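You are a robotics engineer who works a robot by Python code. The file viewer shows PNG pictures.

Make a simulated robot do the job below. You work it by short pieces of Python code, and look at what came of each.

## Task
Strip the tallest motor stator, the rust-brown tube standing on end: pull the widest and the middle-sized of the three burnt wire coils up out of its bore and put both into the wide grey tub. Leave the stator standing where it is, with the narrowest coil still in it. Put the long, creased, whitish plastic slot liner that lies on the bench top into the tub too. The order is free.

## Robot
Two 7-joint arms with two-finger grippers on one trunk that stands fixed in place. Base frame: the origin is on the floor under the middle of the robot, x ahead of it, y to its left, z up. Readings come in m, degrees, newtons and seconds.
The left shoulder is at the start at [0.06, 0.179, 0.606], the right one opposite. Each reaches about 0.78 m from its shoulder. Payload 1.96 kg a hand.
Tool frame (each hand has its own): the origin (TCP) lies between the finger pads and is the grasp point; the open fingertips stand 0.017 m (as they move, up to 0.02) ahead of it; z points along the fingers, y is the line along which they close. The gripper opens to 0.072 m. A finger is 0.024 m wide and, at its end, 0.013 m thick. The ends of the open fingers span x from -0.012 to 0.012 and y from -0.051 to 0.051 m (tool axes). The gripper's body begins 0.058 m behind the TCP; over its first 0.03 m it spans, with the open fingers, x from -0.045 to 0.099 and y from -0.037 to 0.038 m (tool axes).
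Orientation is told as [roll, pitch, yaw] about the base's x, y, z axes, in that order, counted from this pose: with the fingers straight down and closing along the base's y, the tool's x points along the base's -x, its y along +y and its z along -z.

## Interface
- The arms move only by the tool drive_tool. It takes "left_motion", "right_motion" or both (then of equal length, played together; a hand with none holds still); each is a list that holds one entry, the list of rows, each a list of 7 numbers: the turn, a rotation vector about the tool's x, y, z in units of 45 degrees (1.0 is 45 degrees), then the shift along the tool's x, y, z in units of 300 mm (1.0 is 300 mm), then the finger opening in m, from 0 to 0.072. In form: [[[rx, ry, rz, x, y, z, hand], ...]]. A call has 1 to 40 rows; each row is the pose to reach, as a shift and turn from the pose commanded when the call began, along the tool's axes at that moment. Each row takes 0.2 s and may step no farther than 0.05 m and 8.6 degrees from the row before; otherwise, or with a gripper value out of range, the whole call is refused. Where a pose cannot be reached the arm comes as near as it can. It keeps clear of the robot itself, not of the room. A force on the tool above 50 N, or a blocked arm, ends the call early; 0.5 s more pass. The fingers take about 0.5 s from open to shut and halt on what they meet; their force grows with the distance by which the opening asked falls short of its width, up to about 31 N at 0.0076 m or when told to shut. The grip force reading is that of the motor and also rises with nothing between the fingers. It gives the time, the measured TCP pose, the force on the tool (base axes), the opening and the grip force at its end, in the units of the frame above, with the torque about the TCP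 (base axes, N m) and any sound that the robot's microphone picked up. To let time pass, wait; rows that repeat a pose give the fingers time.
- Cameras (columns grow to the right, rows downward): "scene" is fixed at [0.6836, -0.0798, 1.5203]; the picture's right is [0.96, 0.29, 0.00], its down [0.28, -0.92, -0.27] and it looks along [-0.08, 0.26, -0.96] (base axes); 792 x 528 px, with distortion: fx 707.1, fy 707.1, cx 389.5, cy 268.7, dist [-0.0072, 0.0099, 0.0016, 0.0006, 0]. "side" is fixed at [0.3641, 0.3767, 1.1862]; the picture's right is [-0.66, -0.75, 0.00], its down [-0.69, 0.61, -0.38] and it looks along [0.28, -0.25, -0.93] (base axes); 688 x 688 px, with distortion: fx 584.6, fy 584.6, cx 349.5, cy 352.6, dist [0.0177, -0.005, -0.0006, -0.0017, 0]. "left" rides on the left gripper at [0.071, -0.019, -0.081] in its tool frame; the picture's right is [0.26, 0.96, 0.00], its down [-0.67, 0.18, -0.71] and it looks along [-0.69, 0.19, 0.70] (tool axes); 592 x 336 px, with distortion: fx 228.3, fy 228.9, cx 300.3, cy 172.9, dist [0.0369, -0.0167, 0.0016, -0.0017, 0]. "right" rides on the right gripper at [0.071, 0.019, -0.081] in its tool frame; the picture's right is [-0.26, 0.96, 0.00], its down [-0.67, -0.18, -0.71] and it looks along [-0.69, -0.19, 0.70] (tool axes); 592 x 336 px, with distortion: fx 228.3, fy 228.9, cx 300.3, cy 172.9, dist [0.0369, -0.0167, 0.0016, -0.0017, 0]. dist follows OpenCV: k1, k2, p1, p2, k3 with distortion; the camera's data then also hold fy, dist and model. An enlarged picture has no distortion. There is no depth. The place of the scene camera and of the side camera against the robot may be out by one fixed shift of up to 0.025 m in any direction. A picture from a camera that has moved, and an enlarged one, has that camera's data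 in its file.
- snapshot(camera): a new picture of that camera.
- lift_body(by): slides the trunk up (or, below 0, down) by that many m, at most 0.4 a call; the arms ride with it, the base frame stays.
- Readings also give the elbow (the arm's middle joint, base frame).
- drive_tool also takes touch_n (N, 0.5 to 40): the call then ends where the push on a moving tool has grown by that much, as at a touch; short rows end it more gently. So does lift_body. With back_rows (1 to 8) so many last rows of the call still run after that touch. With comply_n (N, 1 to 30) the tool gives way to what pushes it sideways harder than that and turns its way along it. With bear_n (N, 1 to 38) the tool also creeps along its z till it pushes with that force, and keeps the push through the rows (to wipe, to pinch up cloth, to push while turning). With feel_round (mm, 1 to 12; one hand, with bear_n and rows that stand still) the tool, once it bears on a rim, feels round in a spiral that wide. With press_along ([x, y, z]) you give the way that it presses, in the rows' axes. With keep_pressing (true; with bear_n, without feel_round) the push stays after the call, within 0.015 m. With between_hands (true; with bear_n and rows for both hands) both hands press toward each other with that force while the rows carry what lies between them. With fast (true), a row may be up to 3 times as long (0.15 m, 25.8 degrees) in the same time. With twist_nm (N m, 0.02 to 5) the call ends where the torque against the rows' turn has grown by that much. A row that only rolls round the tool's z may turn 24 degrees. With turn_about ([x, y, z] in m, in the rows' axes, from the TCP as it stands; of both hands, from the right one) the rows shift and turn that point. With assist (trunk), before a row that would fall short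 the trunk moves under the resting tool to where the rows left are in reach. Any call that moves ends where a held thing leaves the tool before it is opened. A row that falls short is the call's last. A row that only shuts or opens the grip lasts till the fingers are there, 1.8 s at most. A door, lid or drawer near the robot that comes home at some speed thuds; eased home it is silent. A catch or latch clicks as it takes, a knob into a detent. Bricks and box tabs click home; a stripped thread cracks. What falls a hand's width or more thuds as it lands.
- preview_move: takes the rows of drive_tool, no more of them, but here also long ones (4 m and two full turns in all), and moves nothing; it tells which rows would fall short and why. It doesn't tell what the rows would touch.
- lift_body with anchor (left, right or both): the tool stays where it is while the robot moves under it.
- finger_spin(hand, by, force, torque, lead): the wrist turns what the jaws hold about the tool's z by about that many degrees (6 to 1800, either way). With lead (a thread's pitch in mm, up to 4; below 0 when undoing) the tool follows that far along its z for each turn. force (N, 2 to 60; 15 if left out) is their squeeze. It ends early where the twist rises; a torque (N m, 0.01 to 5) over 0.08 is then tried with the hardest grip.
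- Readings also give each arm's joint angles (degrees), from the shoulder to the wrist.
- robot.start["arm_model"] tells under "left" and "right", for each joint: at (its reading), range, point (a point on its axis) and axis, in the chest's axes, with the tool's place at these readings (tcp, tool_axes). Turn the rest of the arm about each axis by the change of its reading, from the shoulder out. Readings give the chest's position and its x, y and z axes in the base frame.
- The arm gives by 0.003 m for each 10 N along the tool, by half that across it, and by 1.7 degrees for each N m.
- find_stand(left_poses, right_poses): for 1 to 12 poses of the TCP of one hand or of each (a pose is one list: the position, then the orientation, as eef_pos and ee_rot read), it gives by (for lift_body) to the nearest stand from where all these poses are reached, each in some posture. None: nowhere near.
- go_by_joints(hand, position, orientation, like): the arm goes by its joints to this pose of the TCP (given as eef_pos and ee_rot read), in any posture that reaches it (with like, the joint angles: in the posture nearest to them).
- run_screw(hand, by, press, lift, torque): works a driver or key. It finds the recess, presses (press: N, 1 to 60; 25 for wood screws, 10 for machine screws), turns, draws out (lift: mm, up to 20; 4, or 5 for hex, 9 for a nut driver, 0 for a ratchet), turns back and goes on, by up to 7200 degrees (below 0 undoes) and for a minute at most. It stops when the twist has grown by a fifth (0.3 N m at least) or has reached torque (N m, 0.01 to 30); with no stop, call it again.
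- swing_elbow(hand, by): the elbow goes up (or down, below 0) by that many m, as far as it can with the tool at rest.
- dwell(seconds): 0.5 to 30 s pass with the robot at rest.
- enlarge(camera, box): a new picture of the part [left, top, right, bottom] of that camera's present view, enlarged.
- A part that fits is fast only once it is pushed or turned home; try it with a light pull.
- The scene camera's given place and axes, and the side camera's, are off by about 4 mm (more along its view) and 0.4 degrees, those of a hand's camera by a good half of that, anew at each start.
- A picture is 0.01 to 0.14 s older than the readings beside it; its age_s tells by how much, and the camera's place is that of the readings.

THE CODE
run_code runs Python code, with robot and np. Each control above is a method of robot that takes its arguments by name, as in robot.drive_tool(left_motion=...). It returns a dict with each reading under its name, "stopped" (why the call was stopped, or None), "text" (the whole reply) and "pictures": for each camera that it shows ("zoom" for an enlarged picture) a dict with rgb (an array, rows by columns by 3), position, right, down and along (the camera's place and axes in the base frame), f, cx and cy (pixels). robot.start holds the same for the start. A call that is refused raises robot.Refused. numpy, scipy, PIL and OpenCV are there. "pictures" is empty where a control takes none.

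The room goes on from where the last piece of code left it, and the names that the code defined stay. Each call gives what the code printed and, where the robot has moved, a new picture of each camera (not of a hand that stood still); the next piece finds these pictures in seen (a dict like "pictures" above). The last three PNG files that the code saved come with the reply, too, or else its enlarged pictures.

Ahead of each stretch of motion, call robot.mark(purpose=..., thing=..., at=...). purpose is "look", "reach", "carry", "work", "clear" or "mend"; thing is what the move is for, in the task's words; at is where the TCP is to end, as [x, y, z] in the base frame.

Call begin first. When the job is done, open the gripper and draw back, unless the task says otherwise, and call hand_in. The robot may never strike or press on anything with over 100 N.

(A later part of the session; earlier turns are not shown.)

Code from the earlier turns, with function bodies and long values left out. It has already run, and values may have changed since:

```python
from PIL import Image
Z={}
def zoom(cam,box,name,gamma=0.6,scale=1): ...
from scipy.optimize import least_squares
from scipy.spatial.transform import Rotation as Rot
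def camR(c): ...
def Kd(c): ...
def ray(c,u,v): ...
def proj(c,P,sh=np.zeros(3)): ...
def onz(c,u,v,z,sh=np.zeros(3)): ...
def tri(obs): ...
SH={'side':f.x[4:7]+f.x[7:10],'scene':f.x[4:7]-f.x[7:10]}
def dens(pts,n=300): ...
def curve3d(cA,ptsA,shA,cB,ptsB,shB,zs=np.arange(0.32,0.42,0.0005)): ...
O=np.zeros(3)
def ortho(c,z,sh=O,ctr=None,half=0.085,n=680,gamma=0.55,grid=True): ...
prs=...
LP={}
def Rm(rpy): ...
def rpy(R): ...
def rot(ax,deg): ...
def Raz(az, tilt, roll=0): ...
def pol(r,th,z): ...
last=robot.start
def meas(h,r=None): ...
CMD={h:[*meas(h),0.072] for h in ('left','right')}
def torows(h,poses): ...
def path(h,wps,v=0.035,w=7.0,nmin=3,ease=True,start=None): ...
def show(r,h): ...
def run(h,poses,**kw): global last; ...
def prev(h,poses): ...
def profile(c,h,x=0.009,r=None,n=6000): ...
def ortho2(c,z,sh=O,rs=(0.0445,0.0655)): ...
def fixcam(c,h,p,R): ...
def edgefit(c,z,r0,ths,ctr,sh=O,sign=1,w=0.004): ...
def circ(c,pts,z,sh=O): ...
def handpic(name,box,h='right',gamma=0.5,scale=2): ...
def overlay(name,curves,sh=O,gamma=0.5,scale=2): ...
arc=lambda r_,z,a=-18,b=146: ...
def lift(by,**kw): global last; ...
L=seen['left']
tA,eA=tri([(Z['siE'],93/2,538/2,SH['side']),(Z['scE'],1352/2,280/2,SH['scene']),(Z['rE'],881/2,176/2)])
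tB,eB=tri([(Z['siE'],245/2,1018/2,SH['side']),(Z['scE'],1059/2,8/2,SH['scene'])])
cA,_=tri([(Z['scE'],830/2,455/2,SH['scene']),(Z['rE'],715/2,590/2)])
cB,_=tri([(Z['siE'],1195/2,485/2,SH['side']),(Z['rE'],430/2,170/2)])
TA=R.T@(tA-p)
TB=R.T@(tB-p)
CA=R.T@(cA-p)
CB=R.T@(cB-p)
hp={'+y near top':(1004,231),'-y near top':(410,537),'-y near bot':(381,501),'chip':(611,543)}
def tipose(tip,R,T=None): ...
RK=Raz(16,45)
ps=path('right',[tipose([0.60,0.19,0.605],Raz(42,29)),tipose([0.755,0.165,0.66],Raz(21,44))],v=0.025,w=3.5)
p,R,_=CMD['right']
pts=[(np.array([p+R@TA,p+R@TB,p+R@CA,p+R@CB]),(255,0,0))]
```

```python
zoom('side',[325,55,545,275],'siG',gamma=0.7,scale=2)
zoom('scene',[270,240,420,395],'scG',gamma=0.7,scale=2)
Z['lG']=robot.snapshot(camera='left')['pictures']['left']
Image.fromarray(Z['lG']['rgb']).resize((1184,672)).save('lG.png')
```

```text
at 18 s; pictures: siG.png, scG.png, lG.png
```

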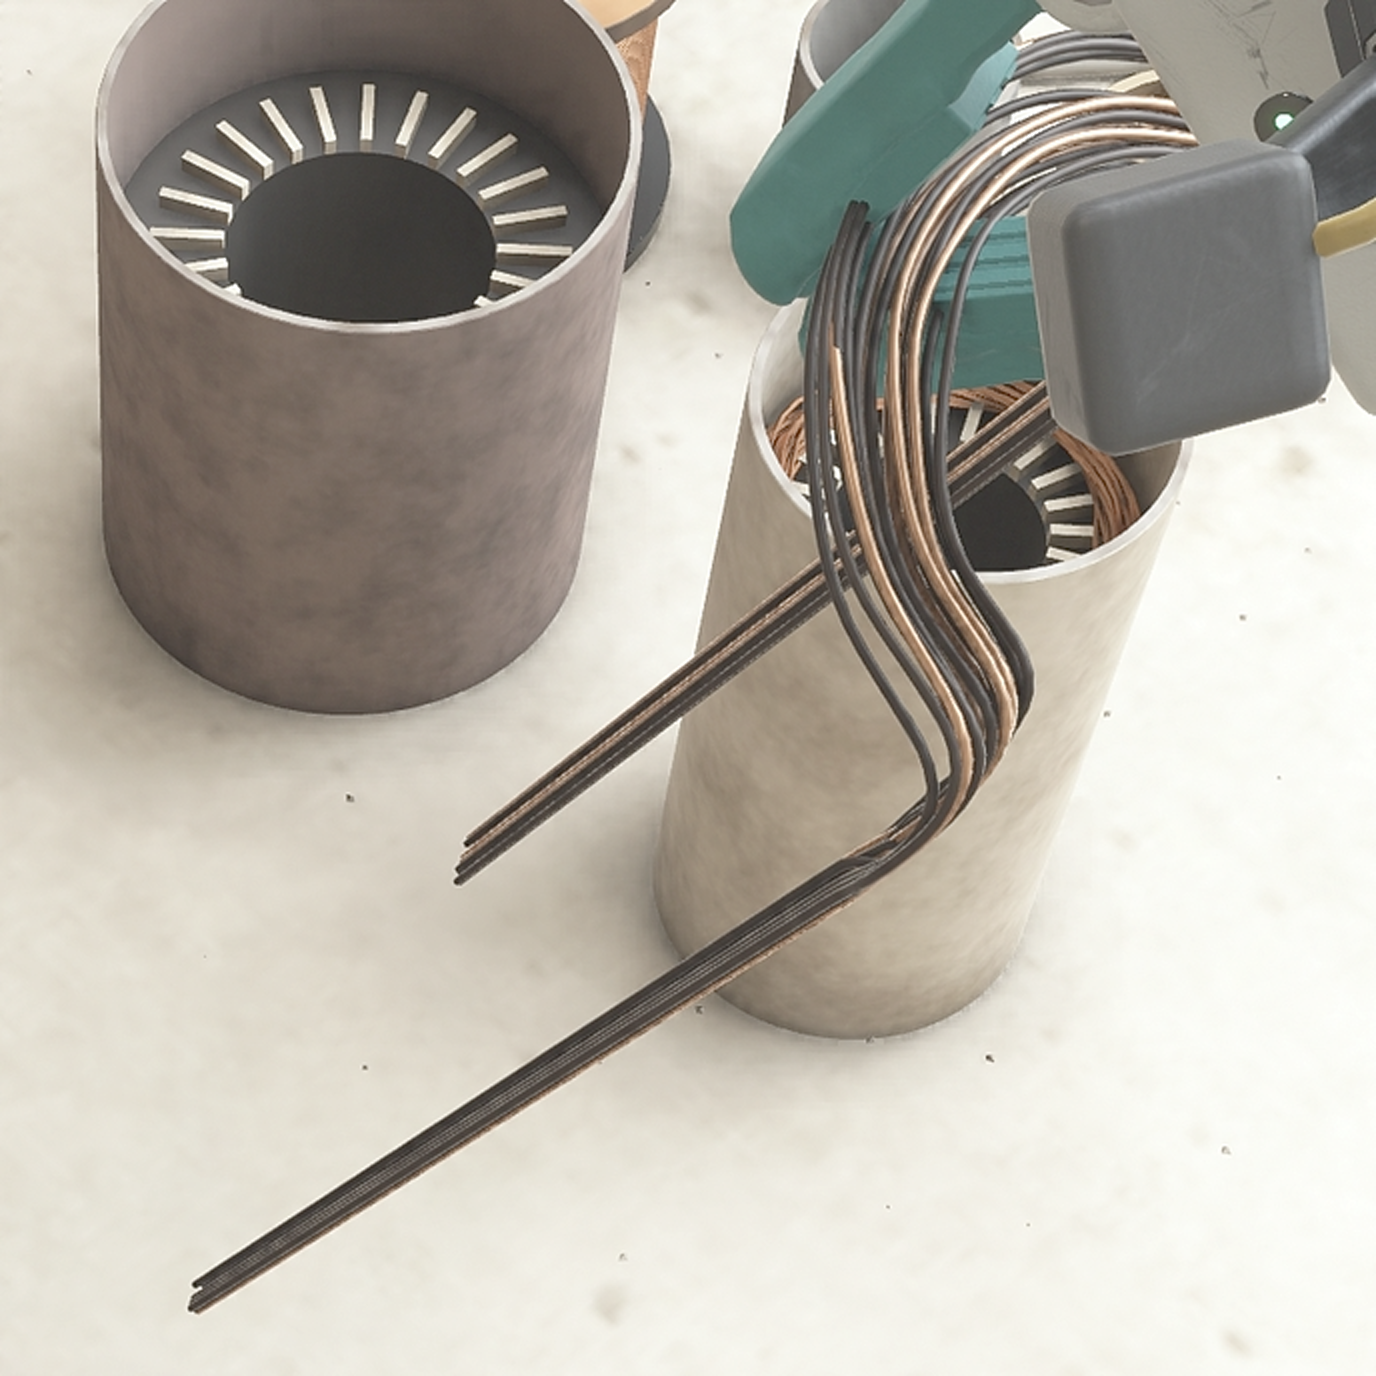

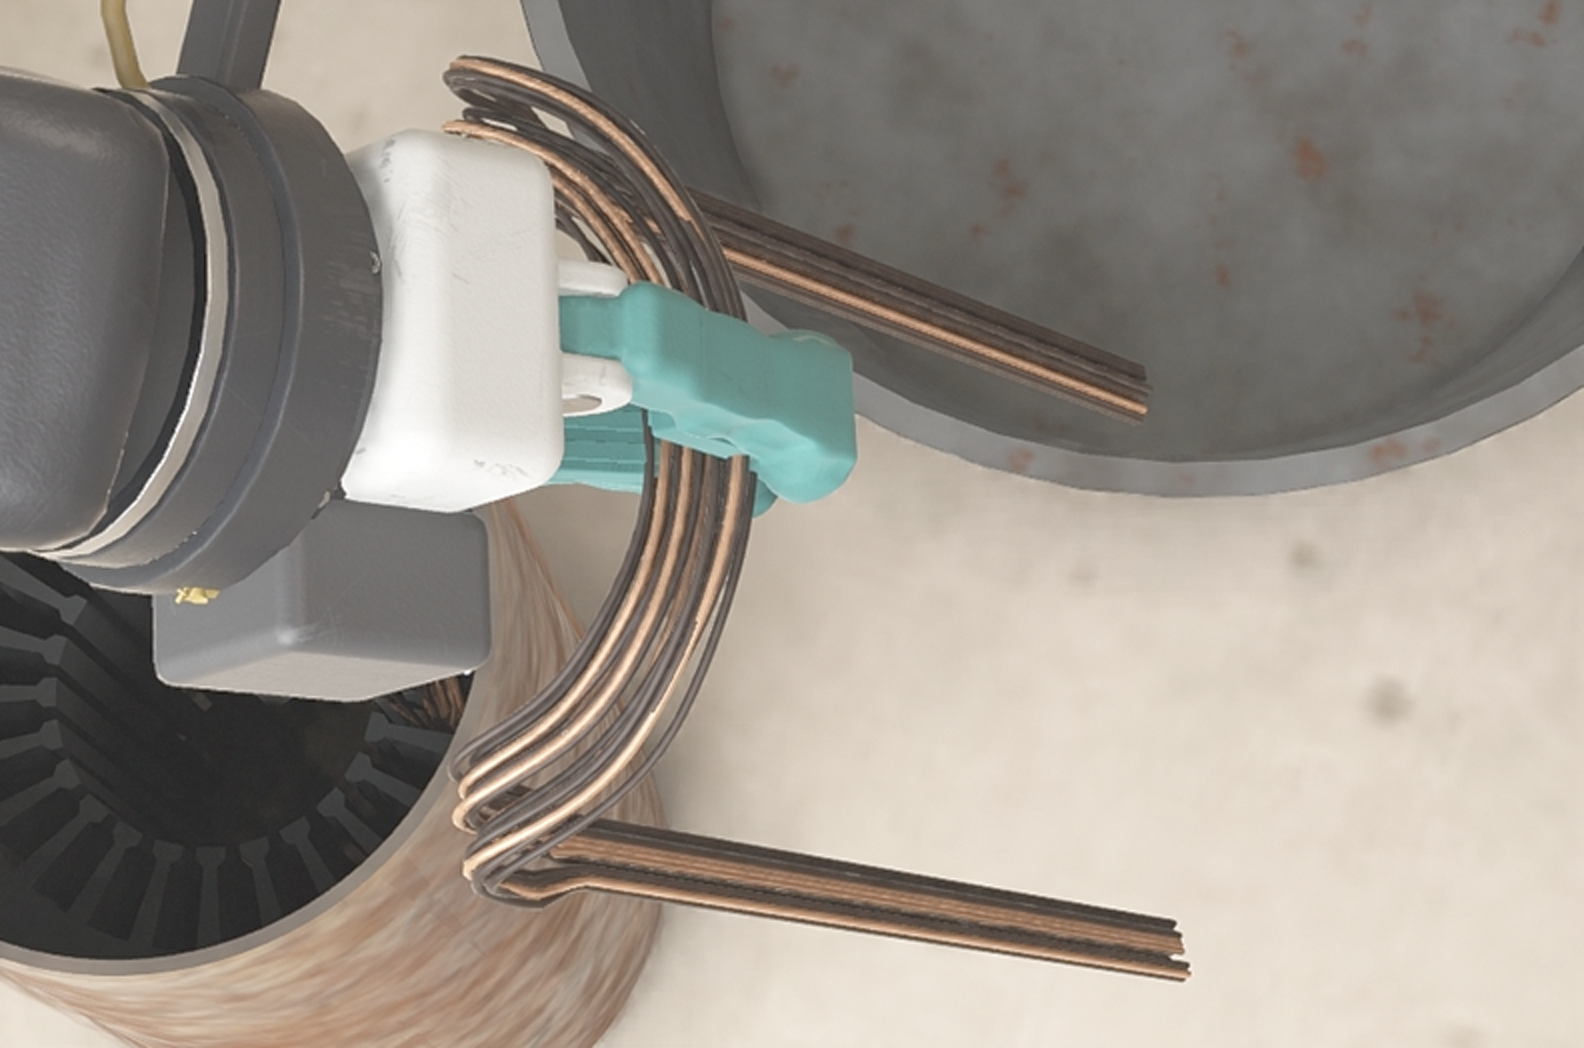

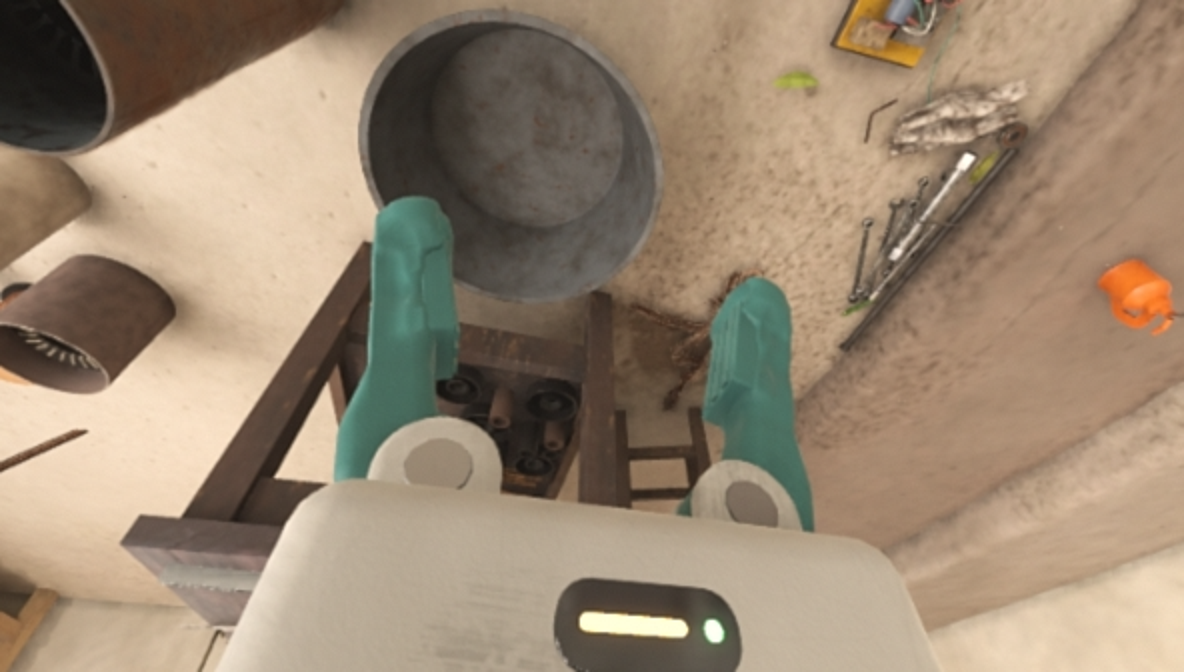

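```python
def unit(v): v=np.array(v,float);return v/np.linalg.norm(v)
def pn(c,a,b,s=2): return unit(np.cross(ray(c,a[0]/s,a[1]/s),ray(c,b[0]/s,b[1]/s)))
tA,eA=tri([(Z['siG'],460/2,863/2,SH['side']),(Z['scG'],1183/2,950/2,SH['scene'])])
tB,eB=tri([(Z['siG'],194/2,1298/2,SH['side']),(Z['scG'],1146/2,393/2,SH['scene'])])
tB0,_=tri([(Z['siF'],725/1.5,550/1.5,SH['side']),(Z['scF'],234/1.5,167/1.5,SH['scene'])])
cA,_=tri([(Z['scG'],462/2,820/2,SH['scene']),(Z['rF'],690/2,680/2)])
cB,e=tri([(Z['siG'],990/2,745/2,SH['side']),(Z['scG'],450/2,112/2,SH['scene']),(Z['rF'],305/2,235/2)])
print(tA,eA,tB,eB,tB0,cB,e,np.linalg.norm(tA-tB),np.linalg.norm(tB-cB),proj(Z['lG'],tB)*2,proj(Z['rF'],tB)*2)
N=np.array([pn(Z['siG'],(194,1298),(850,880)),pn(Z['siG'],(460,863),(1040,412)),pn(Z['scG'],(1146,393),(720,236)),pn(Z['scG'],(1183,950),(600,855))])
dl=np.linalg.svd(N)[2][-1];dl*=-np.sign(dl[2]);print('leg dir',dl,N@dl,unit(tB-cB),'lat',unit(tA-tB),unit(tA-tB)@dl)
lat=unit(tA-tB);lat=unit(lat-dl*(lat@dl))
RG=np.c_[dl,np.cross(lat,dl),lat];print(RG.round(3))
RG=RG@rot([1,0,0],6);print(RG.round(3),rpy(RG))
pG=tB-dl*0.145-RG[:,2]*0.012;print(pG)
ps=path('left',[(pG-RG[:,2]*0.09+[-0.015,0,0],RG,0.045),(pG-RG[:,2]*0.045,RG,0.04)])
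prev('left',ps)
ps2=ps+path('left',[(pG,RG,0.04),([0.755,0.14,0.79],Rm([0,-85,0]),0),([0.755,0.14,0.755],Rm([0,-85,0]),0)],start=ps[-1],v=0.05,w=8)
prev('left',ps2)
print(last['left_joint angles'])
```

```text
[0.67150978 0.01652937 0.58060351] [0.0009, 0.0009] [0.63284659 0.12129846 0.57847644] [0.0012, 0.0012] [0.63303335 0.12140689 0.57776558] [0.52889521 0.0819045  0.80013979] [0.0008, 0.0012, 0.001] 0.11169569841791403 0.24797664820398696 [[ 86.10271509 432.35484855]] [[485.70179448  22.99413614]]
leg dir [ 0.43607481  0.16859209 -0.88397707] [ 0.00114297 -0.00170605 -0.00258948  0.00243836] [ 0.41919825  0.15886158 -0.89388804] lat [ 0.34614754 -0.93798679  0.01904346] -0.024024916470070722
[[ 0.436  0.826  0.357]
 [ 0.169  0.314 -0.934]
 [-0.884  0.468 -0.002]]
[[ 0.436  0.859  0.268]
 [ 0.169  0.215 -0.962]
 [-0.884  0.465 -0.051]] [  83.73104499  -62.12590139 -158.86286108]
[0.56639478 0.10839601 0.70726574]
24 left hand would fall short: row 15, 16, 17, 18, 19, 20, 21, 22, 23, 24 (row 15: joint 6 at its end (1 is at the shoulder); short by 0.017 m and 7.0 degrees; another posture of the arm reaches the last pose; with assist the robot looks for a place from which the rows are in reach)
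38 left hand would fall short: row 15, 16, 17, 18, 19, 20, 21, 22, 23, 24, 25 (row 15: joint 6 at its end (1 is at the shoulder); short by 0.017 m and 7.0 degrees; another posture of the arm reaches the last pose; with assist the robot looks for a place from which the rows are in reach)
[51.9, 29.3, 6.3, 117.8, -5.6, 33.2, -41.7]
at 18 s; pictures: scene, side
```

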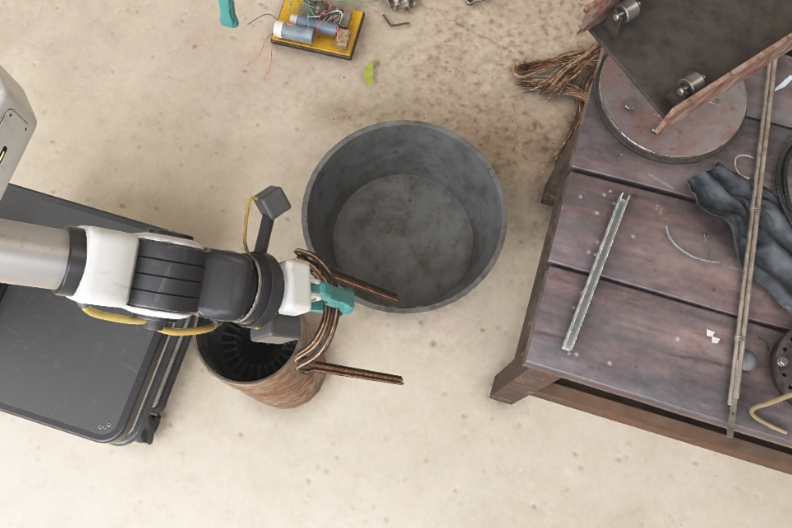

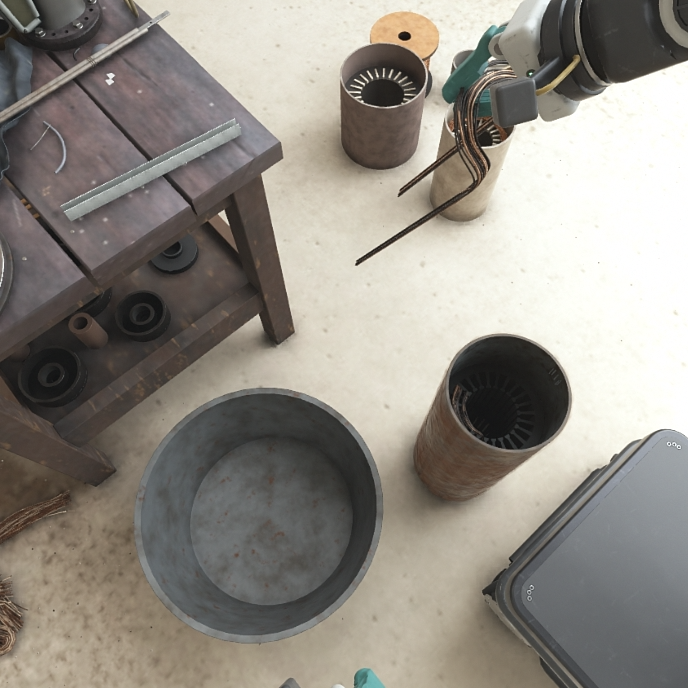

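```python
AM=robot.start['arm_model']
def fk(h,q,chest=None):
    m=AM[h];Rc=np.eye(3);t=np.zeros(3);pts=[]
    for i in range(7):
        a=unit(m['axis'][i]);p=np.array(m['point'][i]);pts.append(Rc@p+t)
        Ri=Rot.from_rotvec(a*np.radians(q[i]-m['at'][i])).as_matrix()
        t=Rc@(p-Ri@p)+t;Rc=Rc@Ri
    cp=np.array(last['chest position']);
    if chest is not None: cp=np.array([cp[0],cp[1],chest])
    ca=np.array(last['chest axes']).T
    U,_,Vt=np.linalg.svd(ca@Rc@np.array(m['tool_axes']).T)
    return ca@(Rc@np.array(m['tcp'])+t)+cp,U@Vt,np.array(pts)@ca.T+cp
def ik(h,p,R,q0,chest=None,wq=2e-5):
    rg=np.array(AM[h]['range'])
    def f(q):
        P,Rr,_=fk(h,q,chest);return np.r_[P-p,0.2*Rot.from_matrix(R.T@Rr).as_rotvec(),wq*(q-q0)]
    s=least_squares(f,np.clip(q0,rg[:,0]+.1,rg[:,1]-.1),bounds=(rg[:,0],rg[:,1]),x_scale=50)
    return s.x,np.linalg.norm(s.fun[:6])
qL=np.array(last['left_joint angles'])
print(fk('right',last['right_joint angles'])[0],last['right_eef_pos'])
pre=pG-RG[:,2]*0.05
for q0 in ([20,70,0,60,70,-85,0],[20,70,0,60,-70,-85,0],[35,80,50,60,50,-70,0],[35,80,-50,60,-50,-70,0],[35,80,-50,60,100,-70,0],[35,80,50,60,-100,-70,0]):
    q,e=ik('left',pre,RG,np.array(q0,float));print(q.round(0),round(e,4),fk('left',q)[2][3].round(3))
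def Rdir(az,pitchdown,roll=0): return Rm([0,-(90-pitchdown),az])@rot([0,0,1],roll)
for via in (([0.47,0.38,0.70],Rdir(5,40)),([0.50,0.35,0.70],Rdir(-10,30)),([0.5,0.33,0.70],Rdir(-25,30))):
    ps=path('left',[(via[0],via[1],0.06),(pG-RG[:,2]*0.09,RG,0.04),(pre,RG,0.04)])
    prev('left',ps)
    q=qL
    for i,(p_,R_,g) in enumerate(ps):
        q,e=ik('left',p_,R_,q)
        if i%4==0 or i==len(ps)-1: print(q.round(0),round(e,4),fk('left',q)[2][3].round(3))
```

```text
[0.58523322 0.04335412 0.8189373 ] [0.5863, 0.0435, 0.8168]
[  -9.   84.  -43.   74.  -53. -115.   13.] 0.0 [0.333 0.161 0.918]
[ 15.  73.  -7.  74. -89. -94.   5.] 0.0 [0.32  0.251 0.961]
[   2.   77.  -26.   74.  -72. -105.    7.] 0.0 [0.331 0.204 0.947]
[   1.   77.  -27.   74.  -71. -106.    7.] 0.0 [0.331 0.201 0.946]
[ 63. 113.  82.  74. 164. -60.  48.] 0.0 [0.203 0.383 0.805]
[  38.   77.   27.   74. -120.  -74.   10.] 0.0 [0.283 0.334 0.945]
26 left hand would fall short: row 22, 23, 24, 25, 26 (row 22: joint 6 at its end (1 is at the shoulder); short by 0.015 m and 6.0 degrees; another posture of the arm reaches the last pose; with assist the robot looks for a place from which the rows are in reach)
[ 53.  29.   8. 118.  -4.  31. -42.] 0.0 [0.163 0.305 1.135]
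[ 71.  35.  31. 122.   7.   6. -51.] 0.0 [0.137 0.343 1.12 ]
[ 84.  59.  51. 124.  -8. -23. -52.] 0.0 [0.115 0.417 1.036]
[ 99.  92.  64. 116. -44.  -5. -61.] 0.0 [0.049 0.45  0.892]
[101. 121.  80. 101. -45.  34. -92.] 0.0 [0.05  0.408 0.77 ]
[  82.  107.   74.   83.   -8.   55. -130.] 0.0002 [0.131 0.426 0.827]
[  65.  103.   71.   78.    0.   55. -141.] 0.0109 [0.202 0.4   0.843]
[  63.  104.   71.   77.    0.   55. -141.] 0.0076 [0.209 0.394 0.84 ]
24 left hand would fall short: row 20, 21, 22, 23, 24 (row 20: joint 6 at its end (1 is at the shoulder); short by 0.01 m and 5.0 degrees; another posture of the arm reaches the last pose; with assist the robot looks for a place from which the rows are in reach)
[ 53.  29.   8. 118.  -4.  31. -43.] 0.0 [0.163 0.306 1.135]
[ 75.  38.  36. 121.   8.   8. -59.] 0.0 [0.128 0.355 1.113]
[ 90.  69.  58. 118.  -8. -10. -69.] 0.0 [0.088 0.438 0.995]
[ 98. 101.  69. 109. -28.   9. -87.] 0.0 [0.057 0.443 0.851]
[  92.  116.   79.   93.  -29.   42. -109.] 0.0 [0.088 0.419 0.791]
[  74.  102.   69.   82.    0.   55. -139.] 0.0195 [0.167 0.421 0.85 ]
[  63.  104.   71.   77.    0.   55. -141.] 0.0076 [0.209 0.394 0.84 ]
23 left hand would fall short: row 19, 20, 21, 22, 23 (row 19: joint 6 at its end (1 is at the shoulder); short by 0.009 m and 4.0 degrees; another posture of the arm reaches the last pose; with assist the robot looks for a place from which the rows are in reach)
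[ 53.  29.   8. 118.  -4.  31. -44.] 0.0 [0.162 0.306 1.135]
[ 76.  38.  36. 120.   9.  14. -64.] 0.0 [0.128 0.358 1.11 ]
[ 91.  68.  58. 115.  -0.   4. -82.] 0.0 [0.088 0.436 1.001]
[  92.   94.   67.  105.  -11.   20. -101.] 0.0 [0.082 0.448 0.884]
[  85.  107.   74.   88.  -14.   47. -119.] 0.0 [0.118 0.431 0.829]
[  69.  102.   70.   81.    0.   55. -141.] 0.0181 [0.187 0.41  0.848]
[  63.  104.   71.   77.    0.   55. -141.] 0.0076 [0.209 0.394 0.84 ]
at 18 s; pictures: scene, side
```

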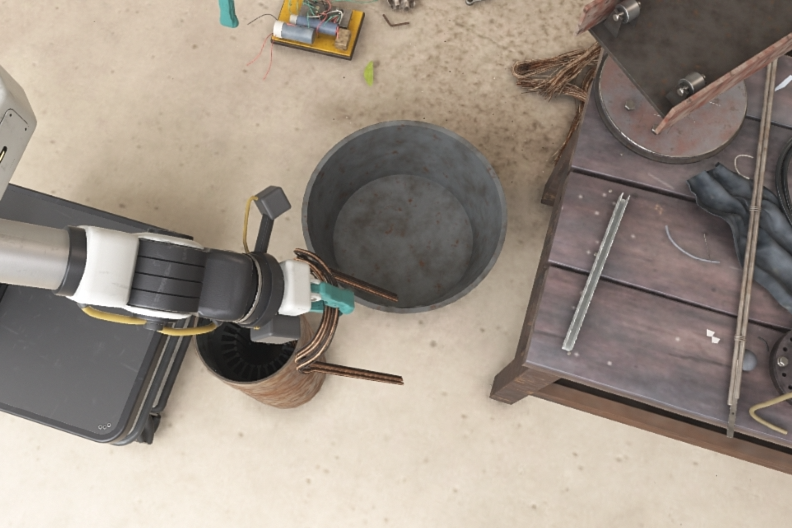

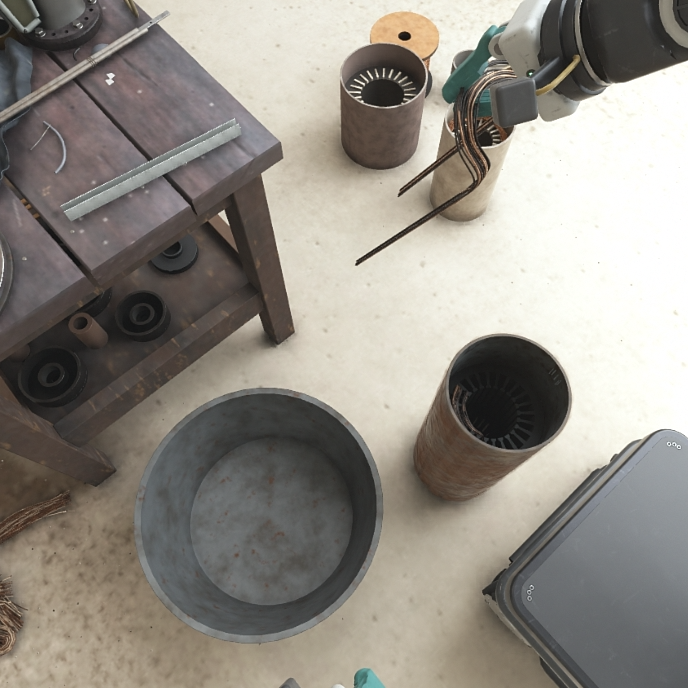

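```python
def resample(h,wps,n):
    return path(h,wps,nmin=n)
def run2(pl,pr,**kw):
    global last
    r=robot.drive_tool(left_motion=[torows('left',pl)],right_motion=[torows('right',pr)],**kw);last=r
    for h,ps in (('left',pl),('right',pr)):
        CMD[h]=[*meas(h,r),ps[-1][2]] if r['stopped'] else list(ps[-1])
        show(r,h)
    return r
def prev2(pl,pr): print(len(pl),robot.preview_move(left_motion=[torows('left',pl)],right_motion=[torows('right',pr)])['text'])
pR,RR,_=CMD['right']
Y=rot([0,0,1],22);pR2=np.array([0.575,0.075,0.817])
RG2=Y@RG;pG2=pR2+Y@(pG-pR)
pl=path('left',[(pG2-RG2[:,2]*0.11+[-0.01,0,0],RG2@rot([1,0,0],-6),0.045),(pG2-RG2[:,2]*0.05,RG2,0.04)])
pr=path('right',[(pR2,Y@RR,0.0)],nmin=len(pl)-8);pr+=[pr[-1]]*8
prev2(pl,pr)
ex=path('left',[(pG2,RG2,0.04)],start=pl[-1])
prev2(pl+ex,pr+[pr[-1]]*len(ex))
q=qL
for i,(p_,R_,g) in enumerate(pl+ex):
    q,e=ik('left',p_,R_,q)
    if i%3==0 or i==len(pl+ex)-1: print(p_.round(3),q.round(0),round(e,4),fk('left',q)[2][3].round(3))
print(CMD['left'][0],meas('left')[0])
```

```text
22 every row is in reach
26 every row is in reach
[0.312 0.438 0.703] [ 54.  29.   8. 119.  -4.  31. -45.] 0.0 [0.158 0.306 1.137]
[0.314 0.428 0.706] [ 83.  29.  31. 128.   9.  17. -72.] 0.0 [0.099 0.331 1.139]
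[0.321 0.413 0.708] [114.  46.  55. 133.   6.  10. -93.] 0.0 [0.003 0.38  1.091]
[0.333 0.391 0.71 ] [ 127.   69.   61.  133.   -2.   12. -109.] 0.0 [-0.071  0.402  0.999]
[0.354 0.357 0.712] [ 129.   85.   59.  129.    5.   21. -135.] 0.0 [-0.086  0.408  0.921]
[0.393 0.299 0.713] [ 122.  101.   58.  122.    0.   30. -146.] 0.0 [-0.052  0.416  0.846]
[0.453 0.219 0.713] [ 103.  109.   62.  114.   -3.   30. -149.] 0.0 [0.033 0.428 0.812]
[0.502 0.168 0.71 ] [  87.  109.   67.  107.   -2.   27. -145.] 0.0 [0.108 0.427 0.814]
[0.527 0.135 0.708] [  79.  112.   70.  103.   -2.   23. -145.] 0.0 [0.14  0.414 0.804]
[0.533 0.128 0.707] [  77.  112.   70.  102.   -2.   22. -145.] 0.0 [0.146 0.411 0.802]
[0.3117 0.439  0.703 ] [0.3116 0.4391 0.7021]
at 18 s; pictures: scene, side
```

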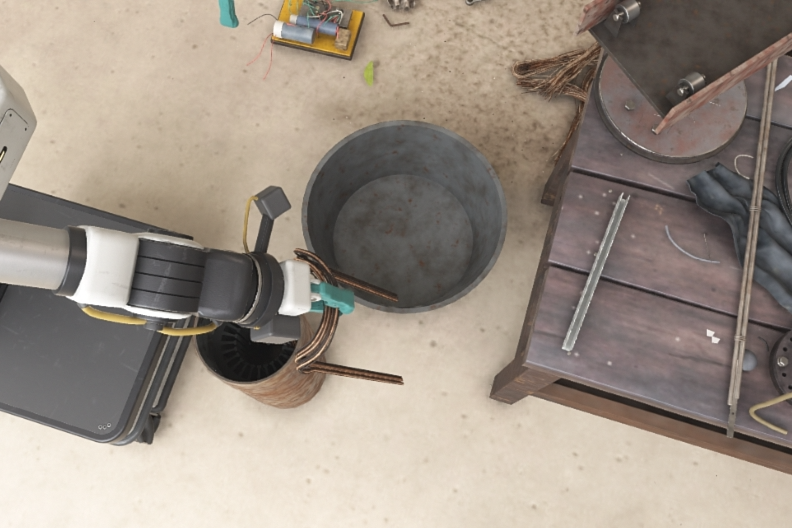

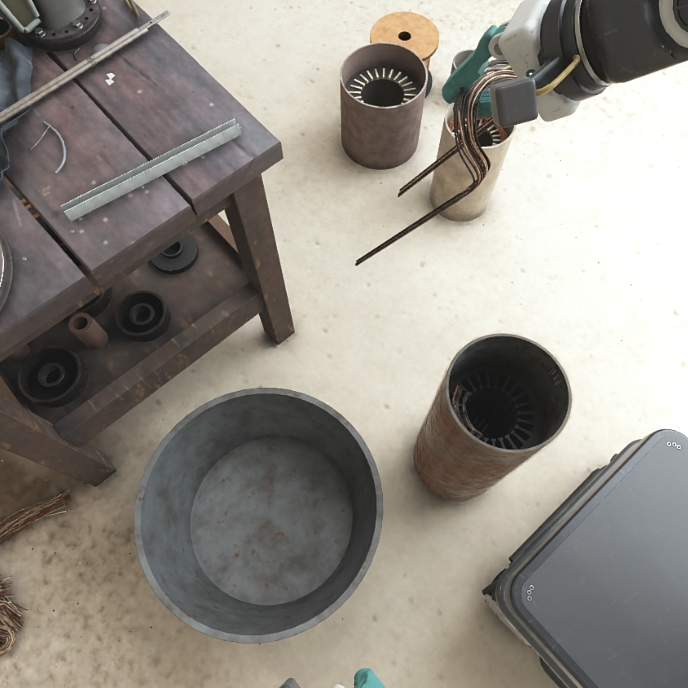

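```python
def mixR(A,B,s): return A@Rot.from_rotvec(Rot.from_matrix(A.T@B).as_rotvec()*s).as_matrix()
Y=rot([0,0,1],17);pR2=np.array([0.586,0.07,0.817])
RG2=Y@RG;pG2=pR2+Y@(pG-pR)
Rl=CMD['left'][1]
pl=path('left',[([0.42,0.35,0.695],mixR(Rl,RG2,0.45),0.06),(pG2-RG2[:,2]*0.11+[-0.005,0,0],mixR(Rl,RG2,0.93),0.045),(pG2-RG2[:,2]*0.05,RG2,0.04)])
pr=path('right',[(pR2,Y@RR,0.0)],nmin=len(pl)-8);pr+=[pr[-1]]*8
ex=path('left',[(pG2,RG2,0.04)],start=pl[-1])
t=robot.preview_move(left_motion=[torows('left',pl+ex)],right_motion=[torows('right',pr+[pr[-1]]*len(ex))])['text'];print(t)
q=qL
for i,(p_,R_,g) in enumerate(pl+ex):
    q,e=ik('left',p_,R_,q)
    if i%3==0 or i==len(pl+ex)-1: print(p_.round(3),q.round(0),round(e,4),fk('left',q)[2][3].round(3))
if 'every row' in t:
    robot.mark(purpose='mend',thing='widest coil, hanging loose in the right hand: left hand takes its leg to rake the slot liner',at=pG2.round(4).tolist())
    r=run2(pl,pr)
```

```text
every row is in reach
[0.318 0.435 0.702] [ 54.  29.   8. 118.  -4.  32. -45.] 0.0 [0.162 0.307 1.135]
[0.362 0.407 0.697] [ 70.  34.  27. 120.   5.  23. -66.] 0.0 [0.136 0.338 1.124]
[0.404 0.369 0.695] [ 87.  47.  47. 120.   7.  17. -85.] 0.0 [0.099 0.391 1.083]
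[0.435 0.327 0.697] [  95.   66.   57.  119.    1.   16. -100.] 0.0 [0.067 0.435 1.009]
[0.453 0.285 0.706] [  99.   85.   63.  116.   -5.   23. -116.] 0.0 [0.051 0.451 0.927]
[0.479 0.229 0.713] [  94.  102.   67.  108.   -9.   33. -130.] 0.0 [0.075 0.442 0.849]
[0.521 0.169 0.71 ] [  81.  112.   72.   98.  -10.   35. -137.] 0.0 [0.132 0.418 0.807]
[0.544 0.134 0.708] [  74.  114.   74.   95.  -10.   31. -137.] 0.0 [0.16  0.404 0.8  ]
[0.548 0.127 0.707] [  73.  114.   74.   95.  -10.   30. -137.] 0.0 [0.166 0.401 0.799]
t 22.6 stop None {'eef_pos': [0.521, 0.1687, 0.7099], 'ee_rot': [83.7, -62.4, -141.7], 'force': [0.4, 0.3, -0.8], 'moment': [-0.01, 0.01, -0.03], 'finger_gap': 0.04, 'gripper_force': 0.1, 'joint angles': [81.3, 111.0, 71.6, 98.8, -9.2, 34.6, -137.8], 'elbow': [0.1291, 0.4192, 0.8093]} chest z 0.9161
{"left joints allow a turn about the tool's z of": [60.0, -350.0], "right joints allow a turn about the tool's z of": [160.0, -300.0]}
t 22.6 stop None {'eef_pos': [0.5865, 0.0703, 0.8167], 'ee_rot': [44.0, 0.1, -52.3], 'force': [0.3, 0.9, -2.4], 'moment': [-0.01, -0.04, 0.0], 'finger_gap': 0.0, 'gripper_force': 26.1, 'joint angles': [-10.5, 35.9, 14.8, 92.4, 23.0, 11.0, 50.4], 'elbow': [0.2398, -0.1389, 1.1139]} chest z 0.9161
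{"left joints allow a turn about the tool's z of": [60.0, -350.0], "right joints allow a turn about the tool's z of": [160.0, -300.0]}
at 23 s; pictures: scene, right, left, side
```

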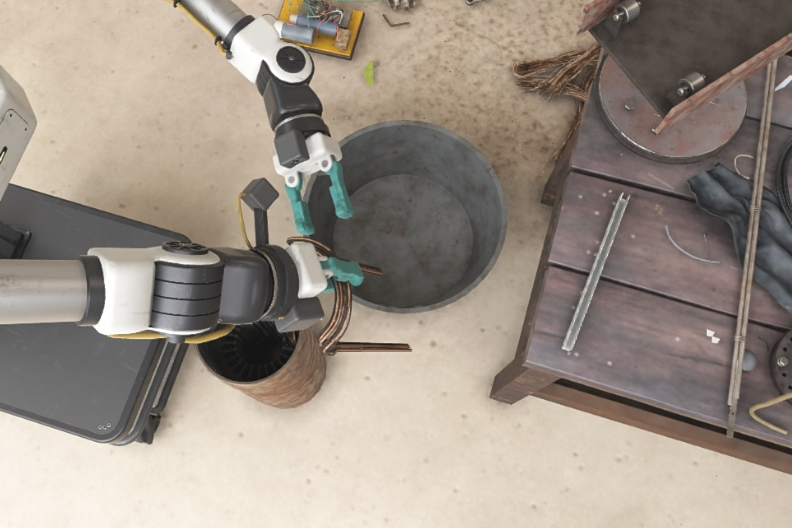

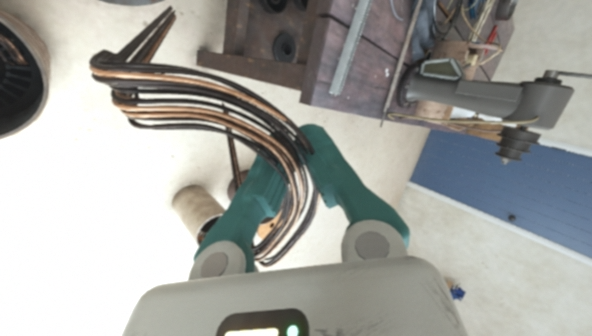

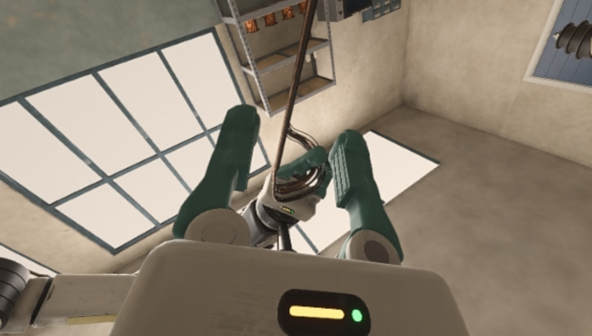

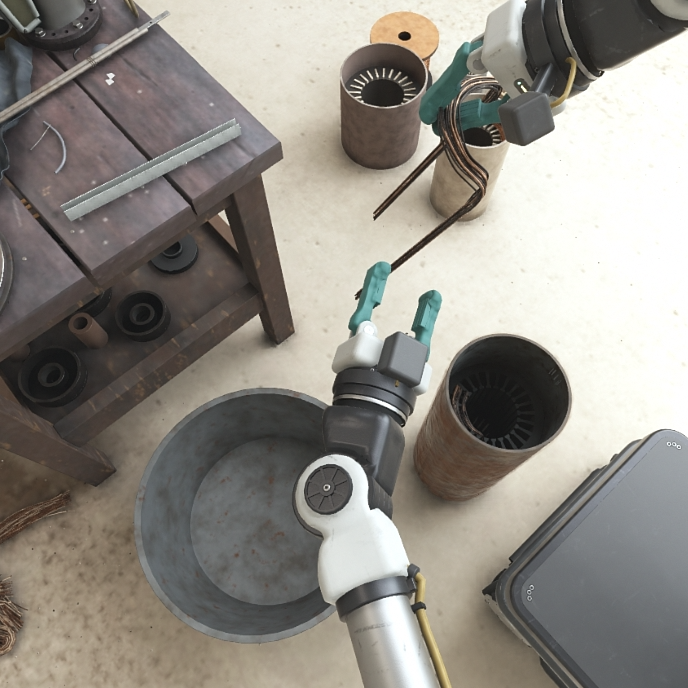

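```python
zoom('side',[330,160,500,330],'siH',gamma=0.7,scale=2)
zoom('scene',[270,195,420,365],'scH',gamma=0.7,scale=2)
zoom('left',[150,0,450,230],'lH',gamma=0.7,scale=2)
p,R,_=CMD['left']
ft=np.array([[x,y,0.0195] for x in (-0.007,0.007) for y in (-0.027,0.027)])@R.T+p
lg=np.array([pR2+Y@(t_-dl*s-pR) for t_ in (tA,tB) for s in (0,0.05,0.1,0.145,0.2)])
for n,sh in (('siH',SH['side']),('scH',SH['scene']),('lH',O)): overlay(n,[(ft,(255,0,0)),(lg,(0,0,255))],sh,0.7)
```

```text
at 23 s; pictures: siH_ov.png, scH_ov.png, lH_ov.png
```

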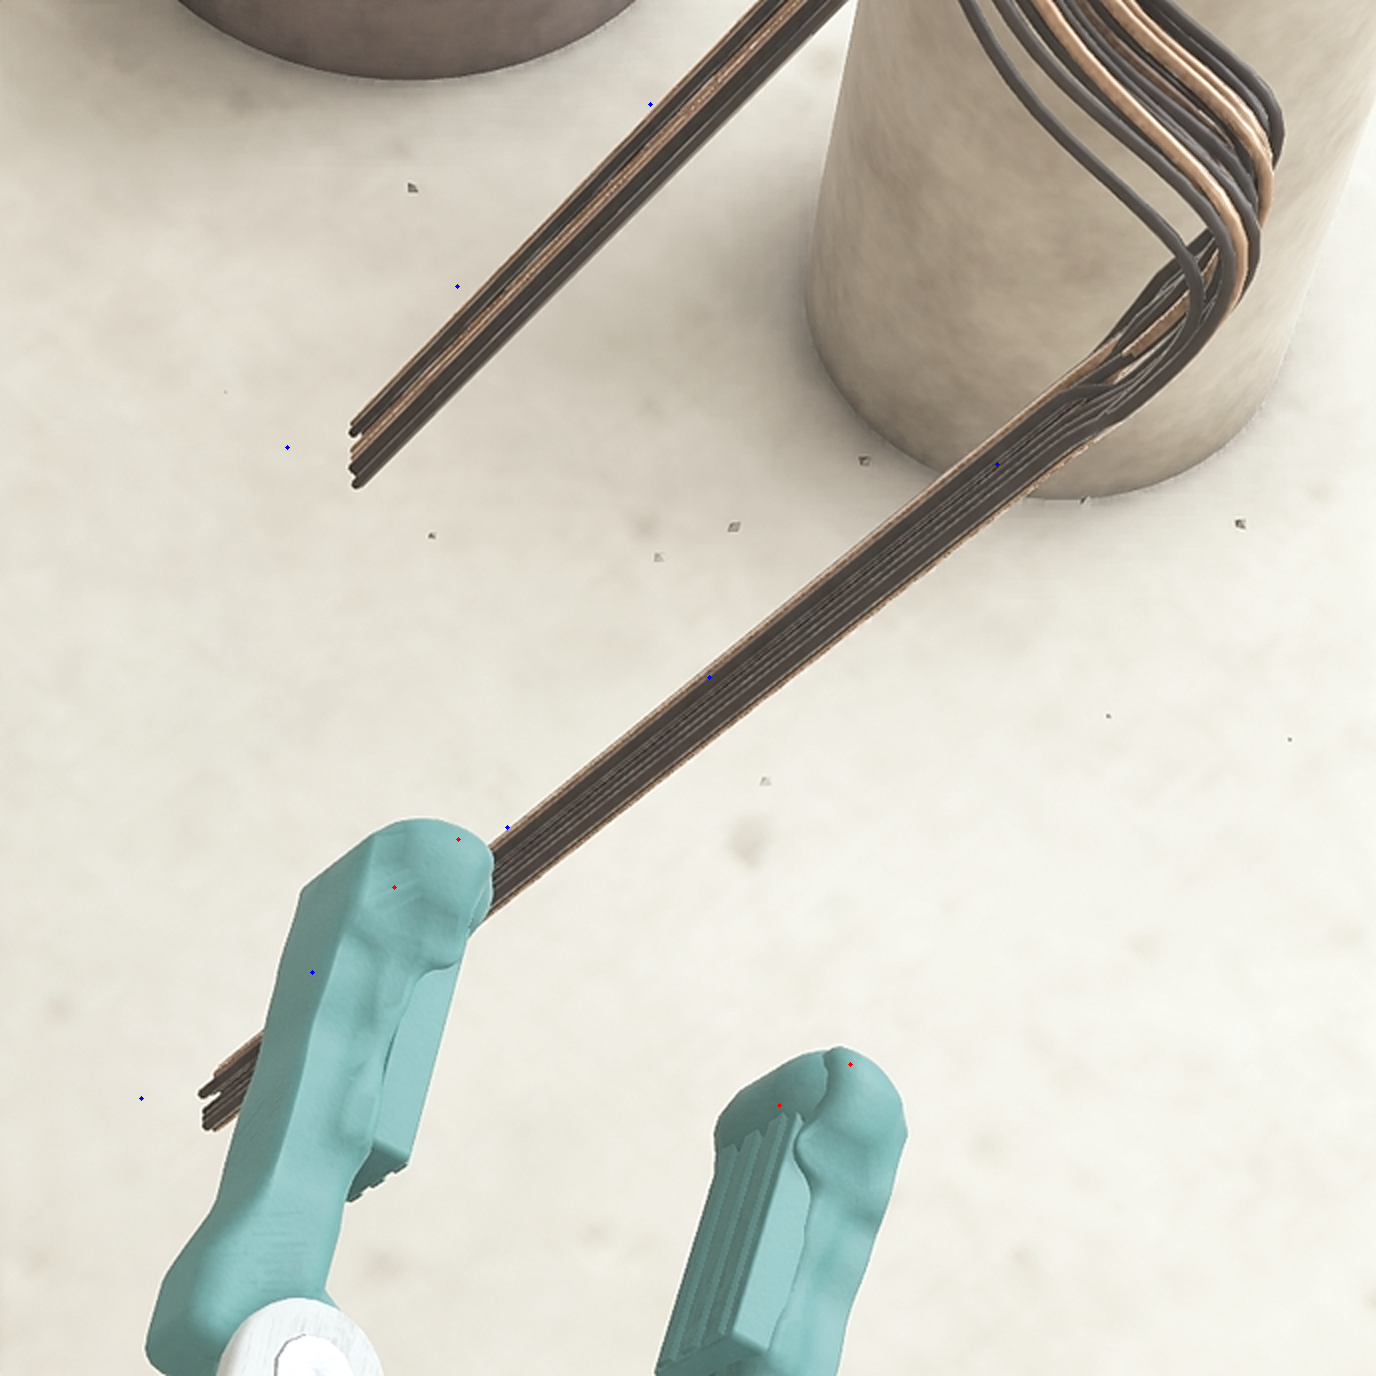

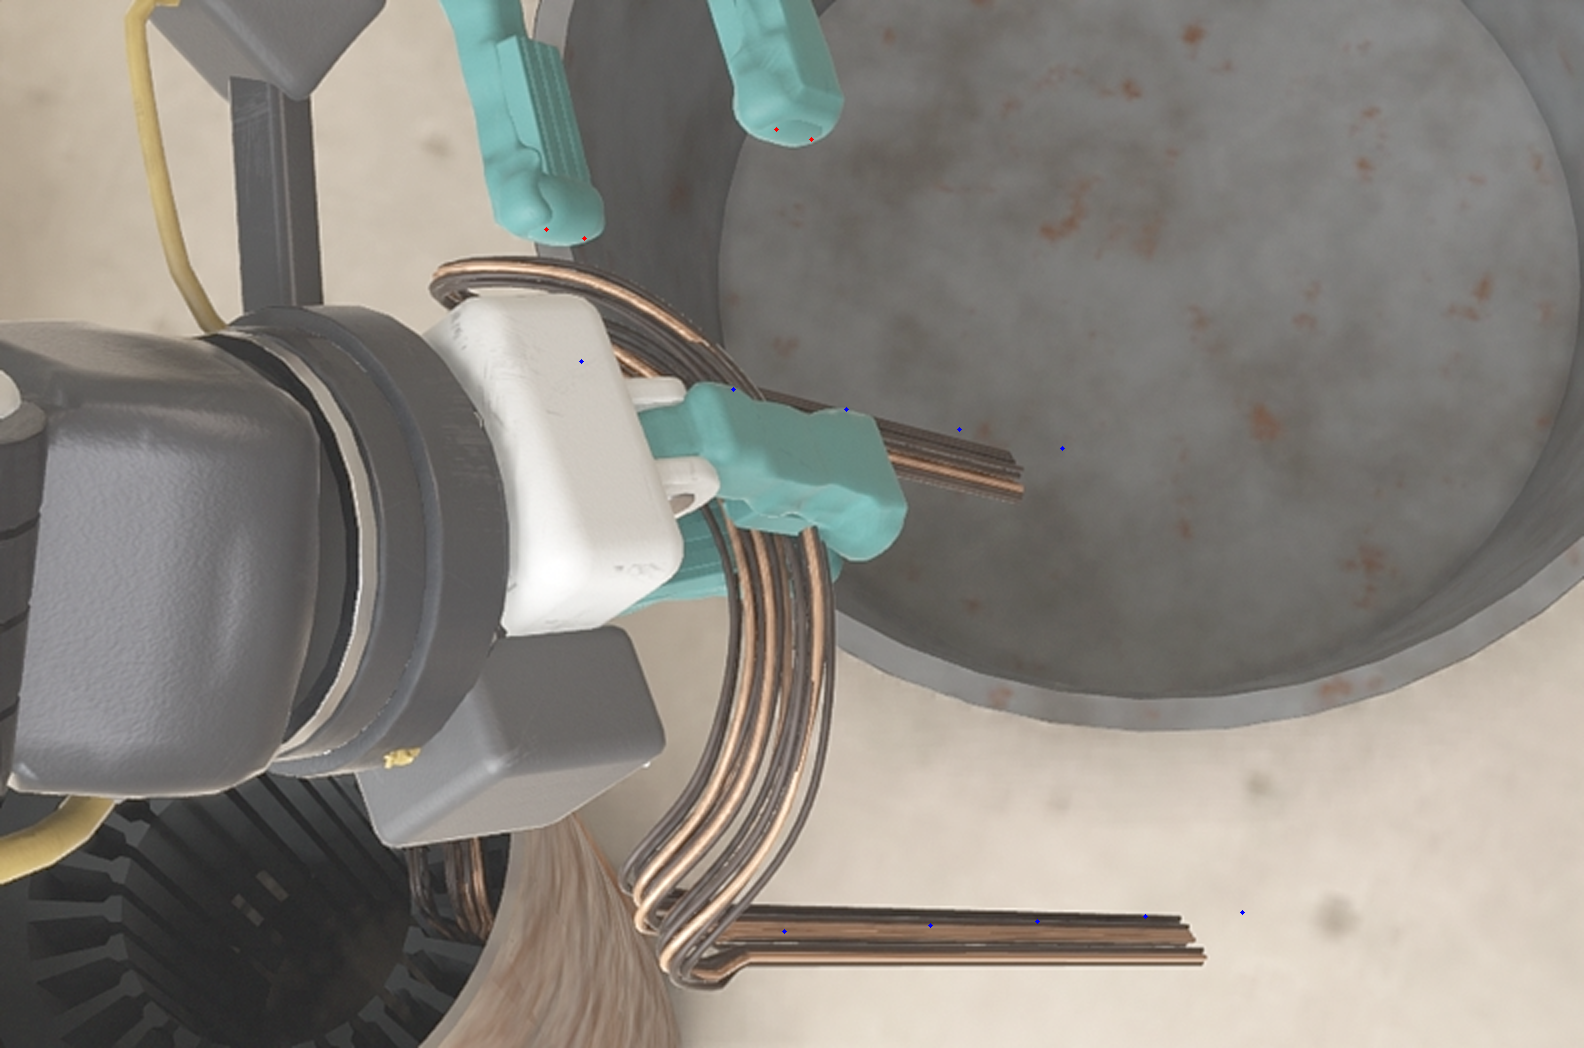

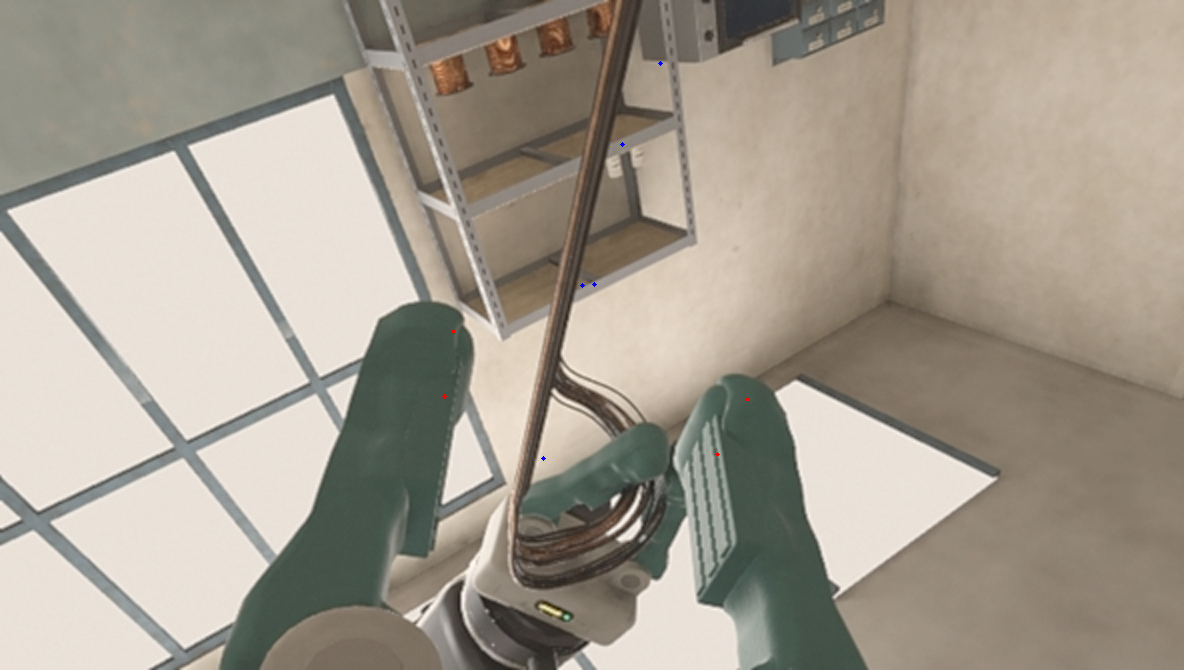

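```python
tA,eA=tri([(Z['siH'],354/2,460/2,SH['side']),(Z['scH'],1194/2,940/2,SH['scene'])])
tB,eB=tri([(Z['siH'],208/2,1100/2,SH['side']),(Z['scH'],1019/2,476/2,SH['scene'])])
pls=[(Z['siH'],(208,1100),(1060,425),SH['side']),(Z['scH'],(1019,476),(890,447),SH['scene']),(Z['lH'],(628,0),(519,490),O)]
N=np.array([pn(c,a,b) for c,a,b,s in pls]+[pn(Z['siH'],(354,460),(800,10)),pn(Z['scH'],(1194,940),(760,934))])
dl=np.linalg.svd(N)[2][-1];dl*=-np.sign(dl[2]);print(tA,eA,tB,eB,dl,N@dl)
X=tB-dl*0.145
for (c,a,b,s),n in zip(pls,N): print('off plane',n@(X-c['position']-s), n.round(2))
lat=unit(tA-tB);lat=unit(lat-dl*(lat@dl))
RG3=np.c_[dl,np.cross(lat,dl),lat]@rot([1,0,0],6.5)
p,R,_=CMD['left'];print('leg in tool',R.T@(X-p),'turn',Rot.from_matrix(R.T@RG3).as_rotvec(degrees=True))
pG3=X-RG3[:,2]*0.009
```

```text
[0.66817416 0.06149399 0.57748658] [0.0007, 0.0007] [0.60151914 0.15025445 0.57669018] [0.0008, 0.0008] [ 0.34633802  0.26033015 -0.90126477] [ 4.48300789e-05 -3.70857102e-03  1.72536458e-03 -2.49353284e-03
  4.40684878e-03]
off plane 0.0006135193047250415 [-0.93 -0.   -0.36]
off plane 0.0009886624203701022 [-0.06  0.96  0.26]
off plane -0.0020003556512546714 [-0.72 -0.54 -0.43]
leg in tool [-0.00302429 -0.00418032  0.06343399] turn [ 1.15337612 -0.78169532 -2.1258306 ]
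at 23 s; pictures: none, as the robot has not moved
```

```python
pG3=X-RG3[:,2]*0.0095-RG3[:,1]*0.0005
ps=path('left',[(pG3,RG3,0.022)],v=0.018)
r=run('left',ps+[(pG3,RG3,0.022),(pG3,RG3,0.0)])
show(r,'right')
zoom('side',[360,170,480,290],'siI',gamma=0.7,scale=1.5)
zoom('left',[200,40,400,200],'lI',gamma=0.6,scale=2);
```

```text
t 24.5 stop None {'eef_pos': [0.5454, 0.1196, 0.708], 'ee_rot': [83.8, -64.6, -143.4], 'force': [-0.1, -1.3, 0.1], 'mean force': [0.28, 0.19, 0.4], 'moment': [-0.03, -0.01, -0.01], 'finger_gap': 0.007, 'gripper_force': 30.0, 'joint angles': [71.9, 113.0, 73.9, 94.9, -8.5, 31.1, -136.1], 'elbow': [0.1666, 0.3976, 0.8038]} chest z 0.9146
{'left_mean force': [0.28, 0.19, 0.4], 'right_mean force': [-0.19, -0.28, -2.65], "left joints allow a turn about the tool's z of": [60.0, -350.0]}
t 24.5 stop None {'eef_pos': [0.5863, 0.0704, 0.8164], 'ee_rot': [44.0, 0.0, -52.3], 'force': [0.1, 0.0, -3.9], 'mean force': [-0.19, -0.28, -2.65], 'moment': [0.01, 0.01, -0.02], 'finger_gap': 0.0, 'gripper_force': 26.0, 'joint angles': [-10.5, 35.9, 14.8, 92.5, 23.0, 11.0, 50.4], 'elbow': [0.2398, -0.1389, 1.1139]} chest z 0.9146
{'left_mean force': [0.28, 0.19, 0.4], 'right_mean force': [-0.19, -0.28, -2.65], "left joints allow a turn about the tool's z of": [60.0, -350.0]}
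at 25 s; pictures: scene, left, side, siI.png, lI.png
```

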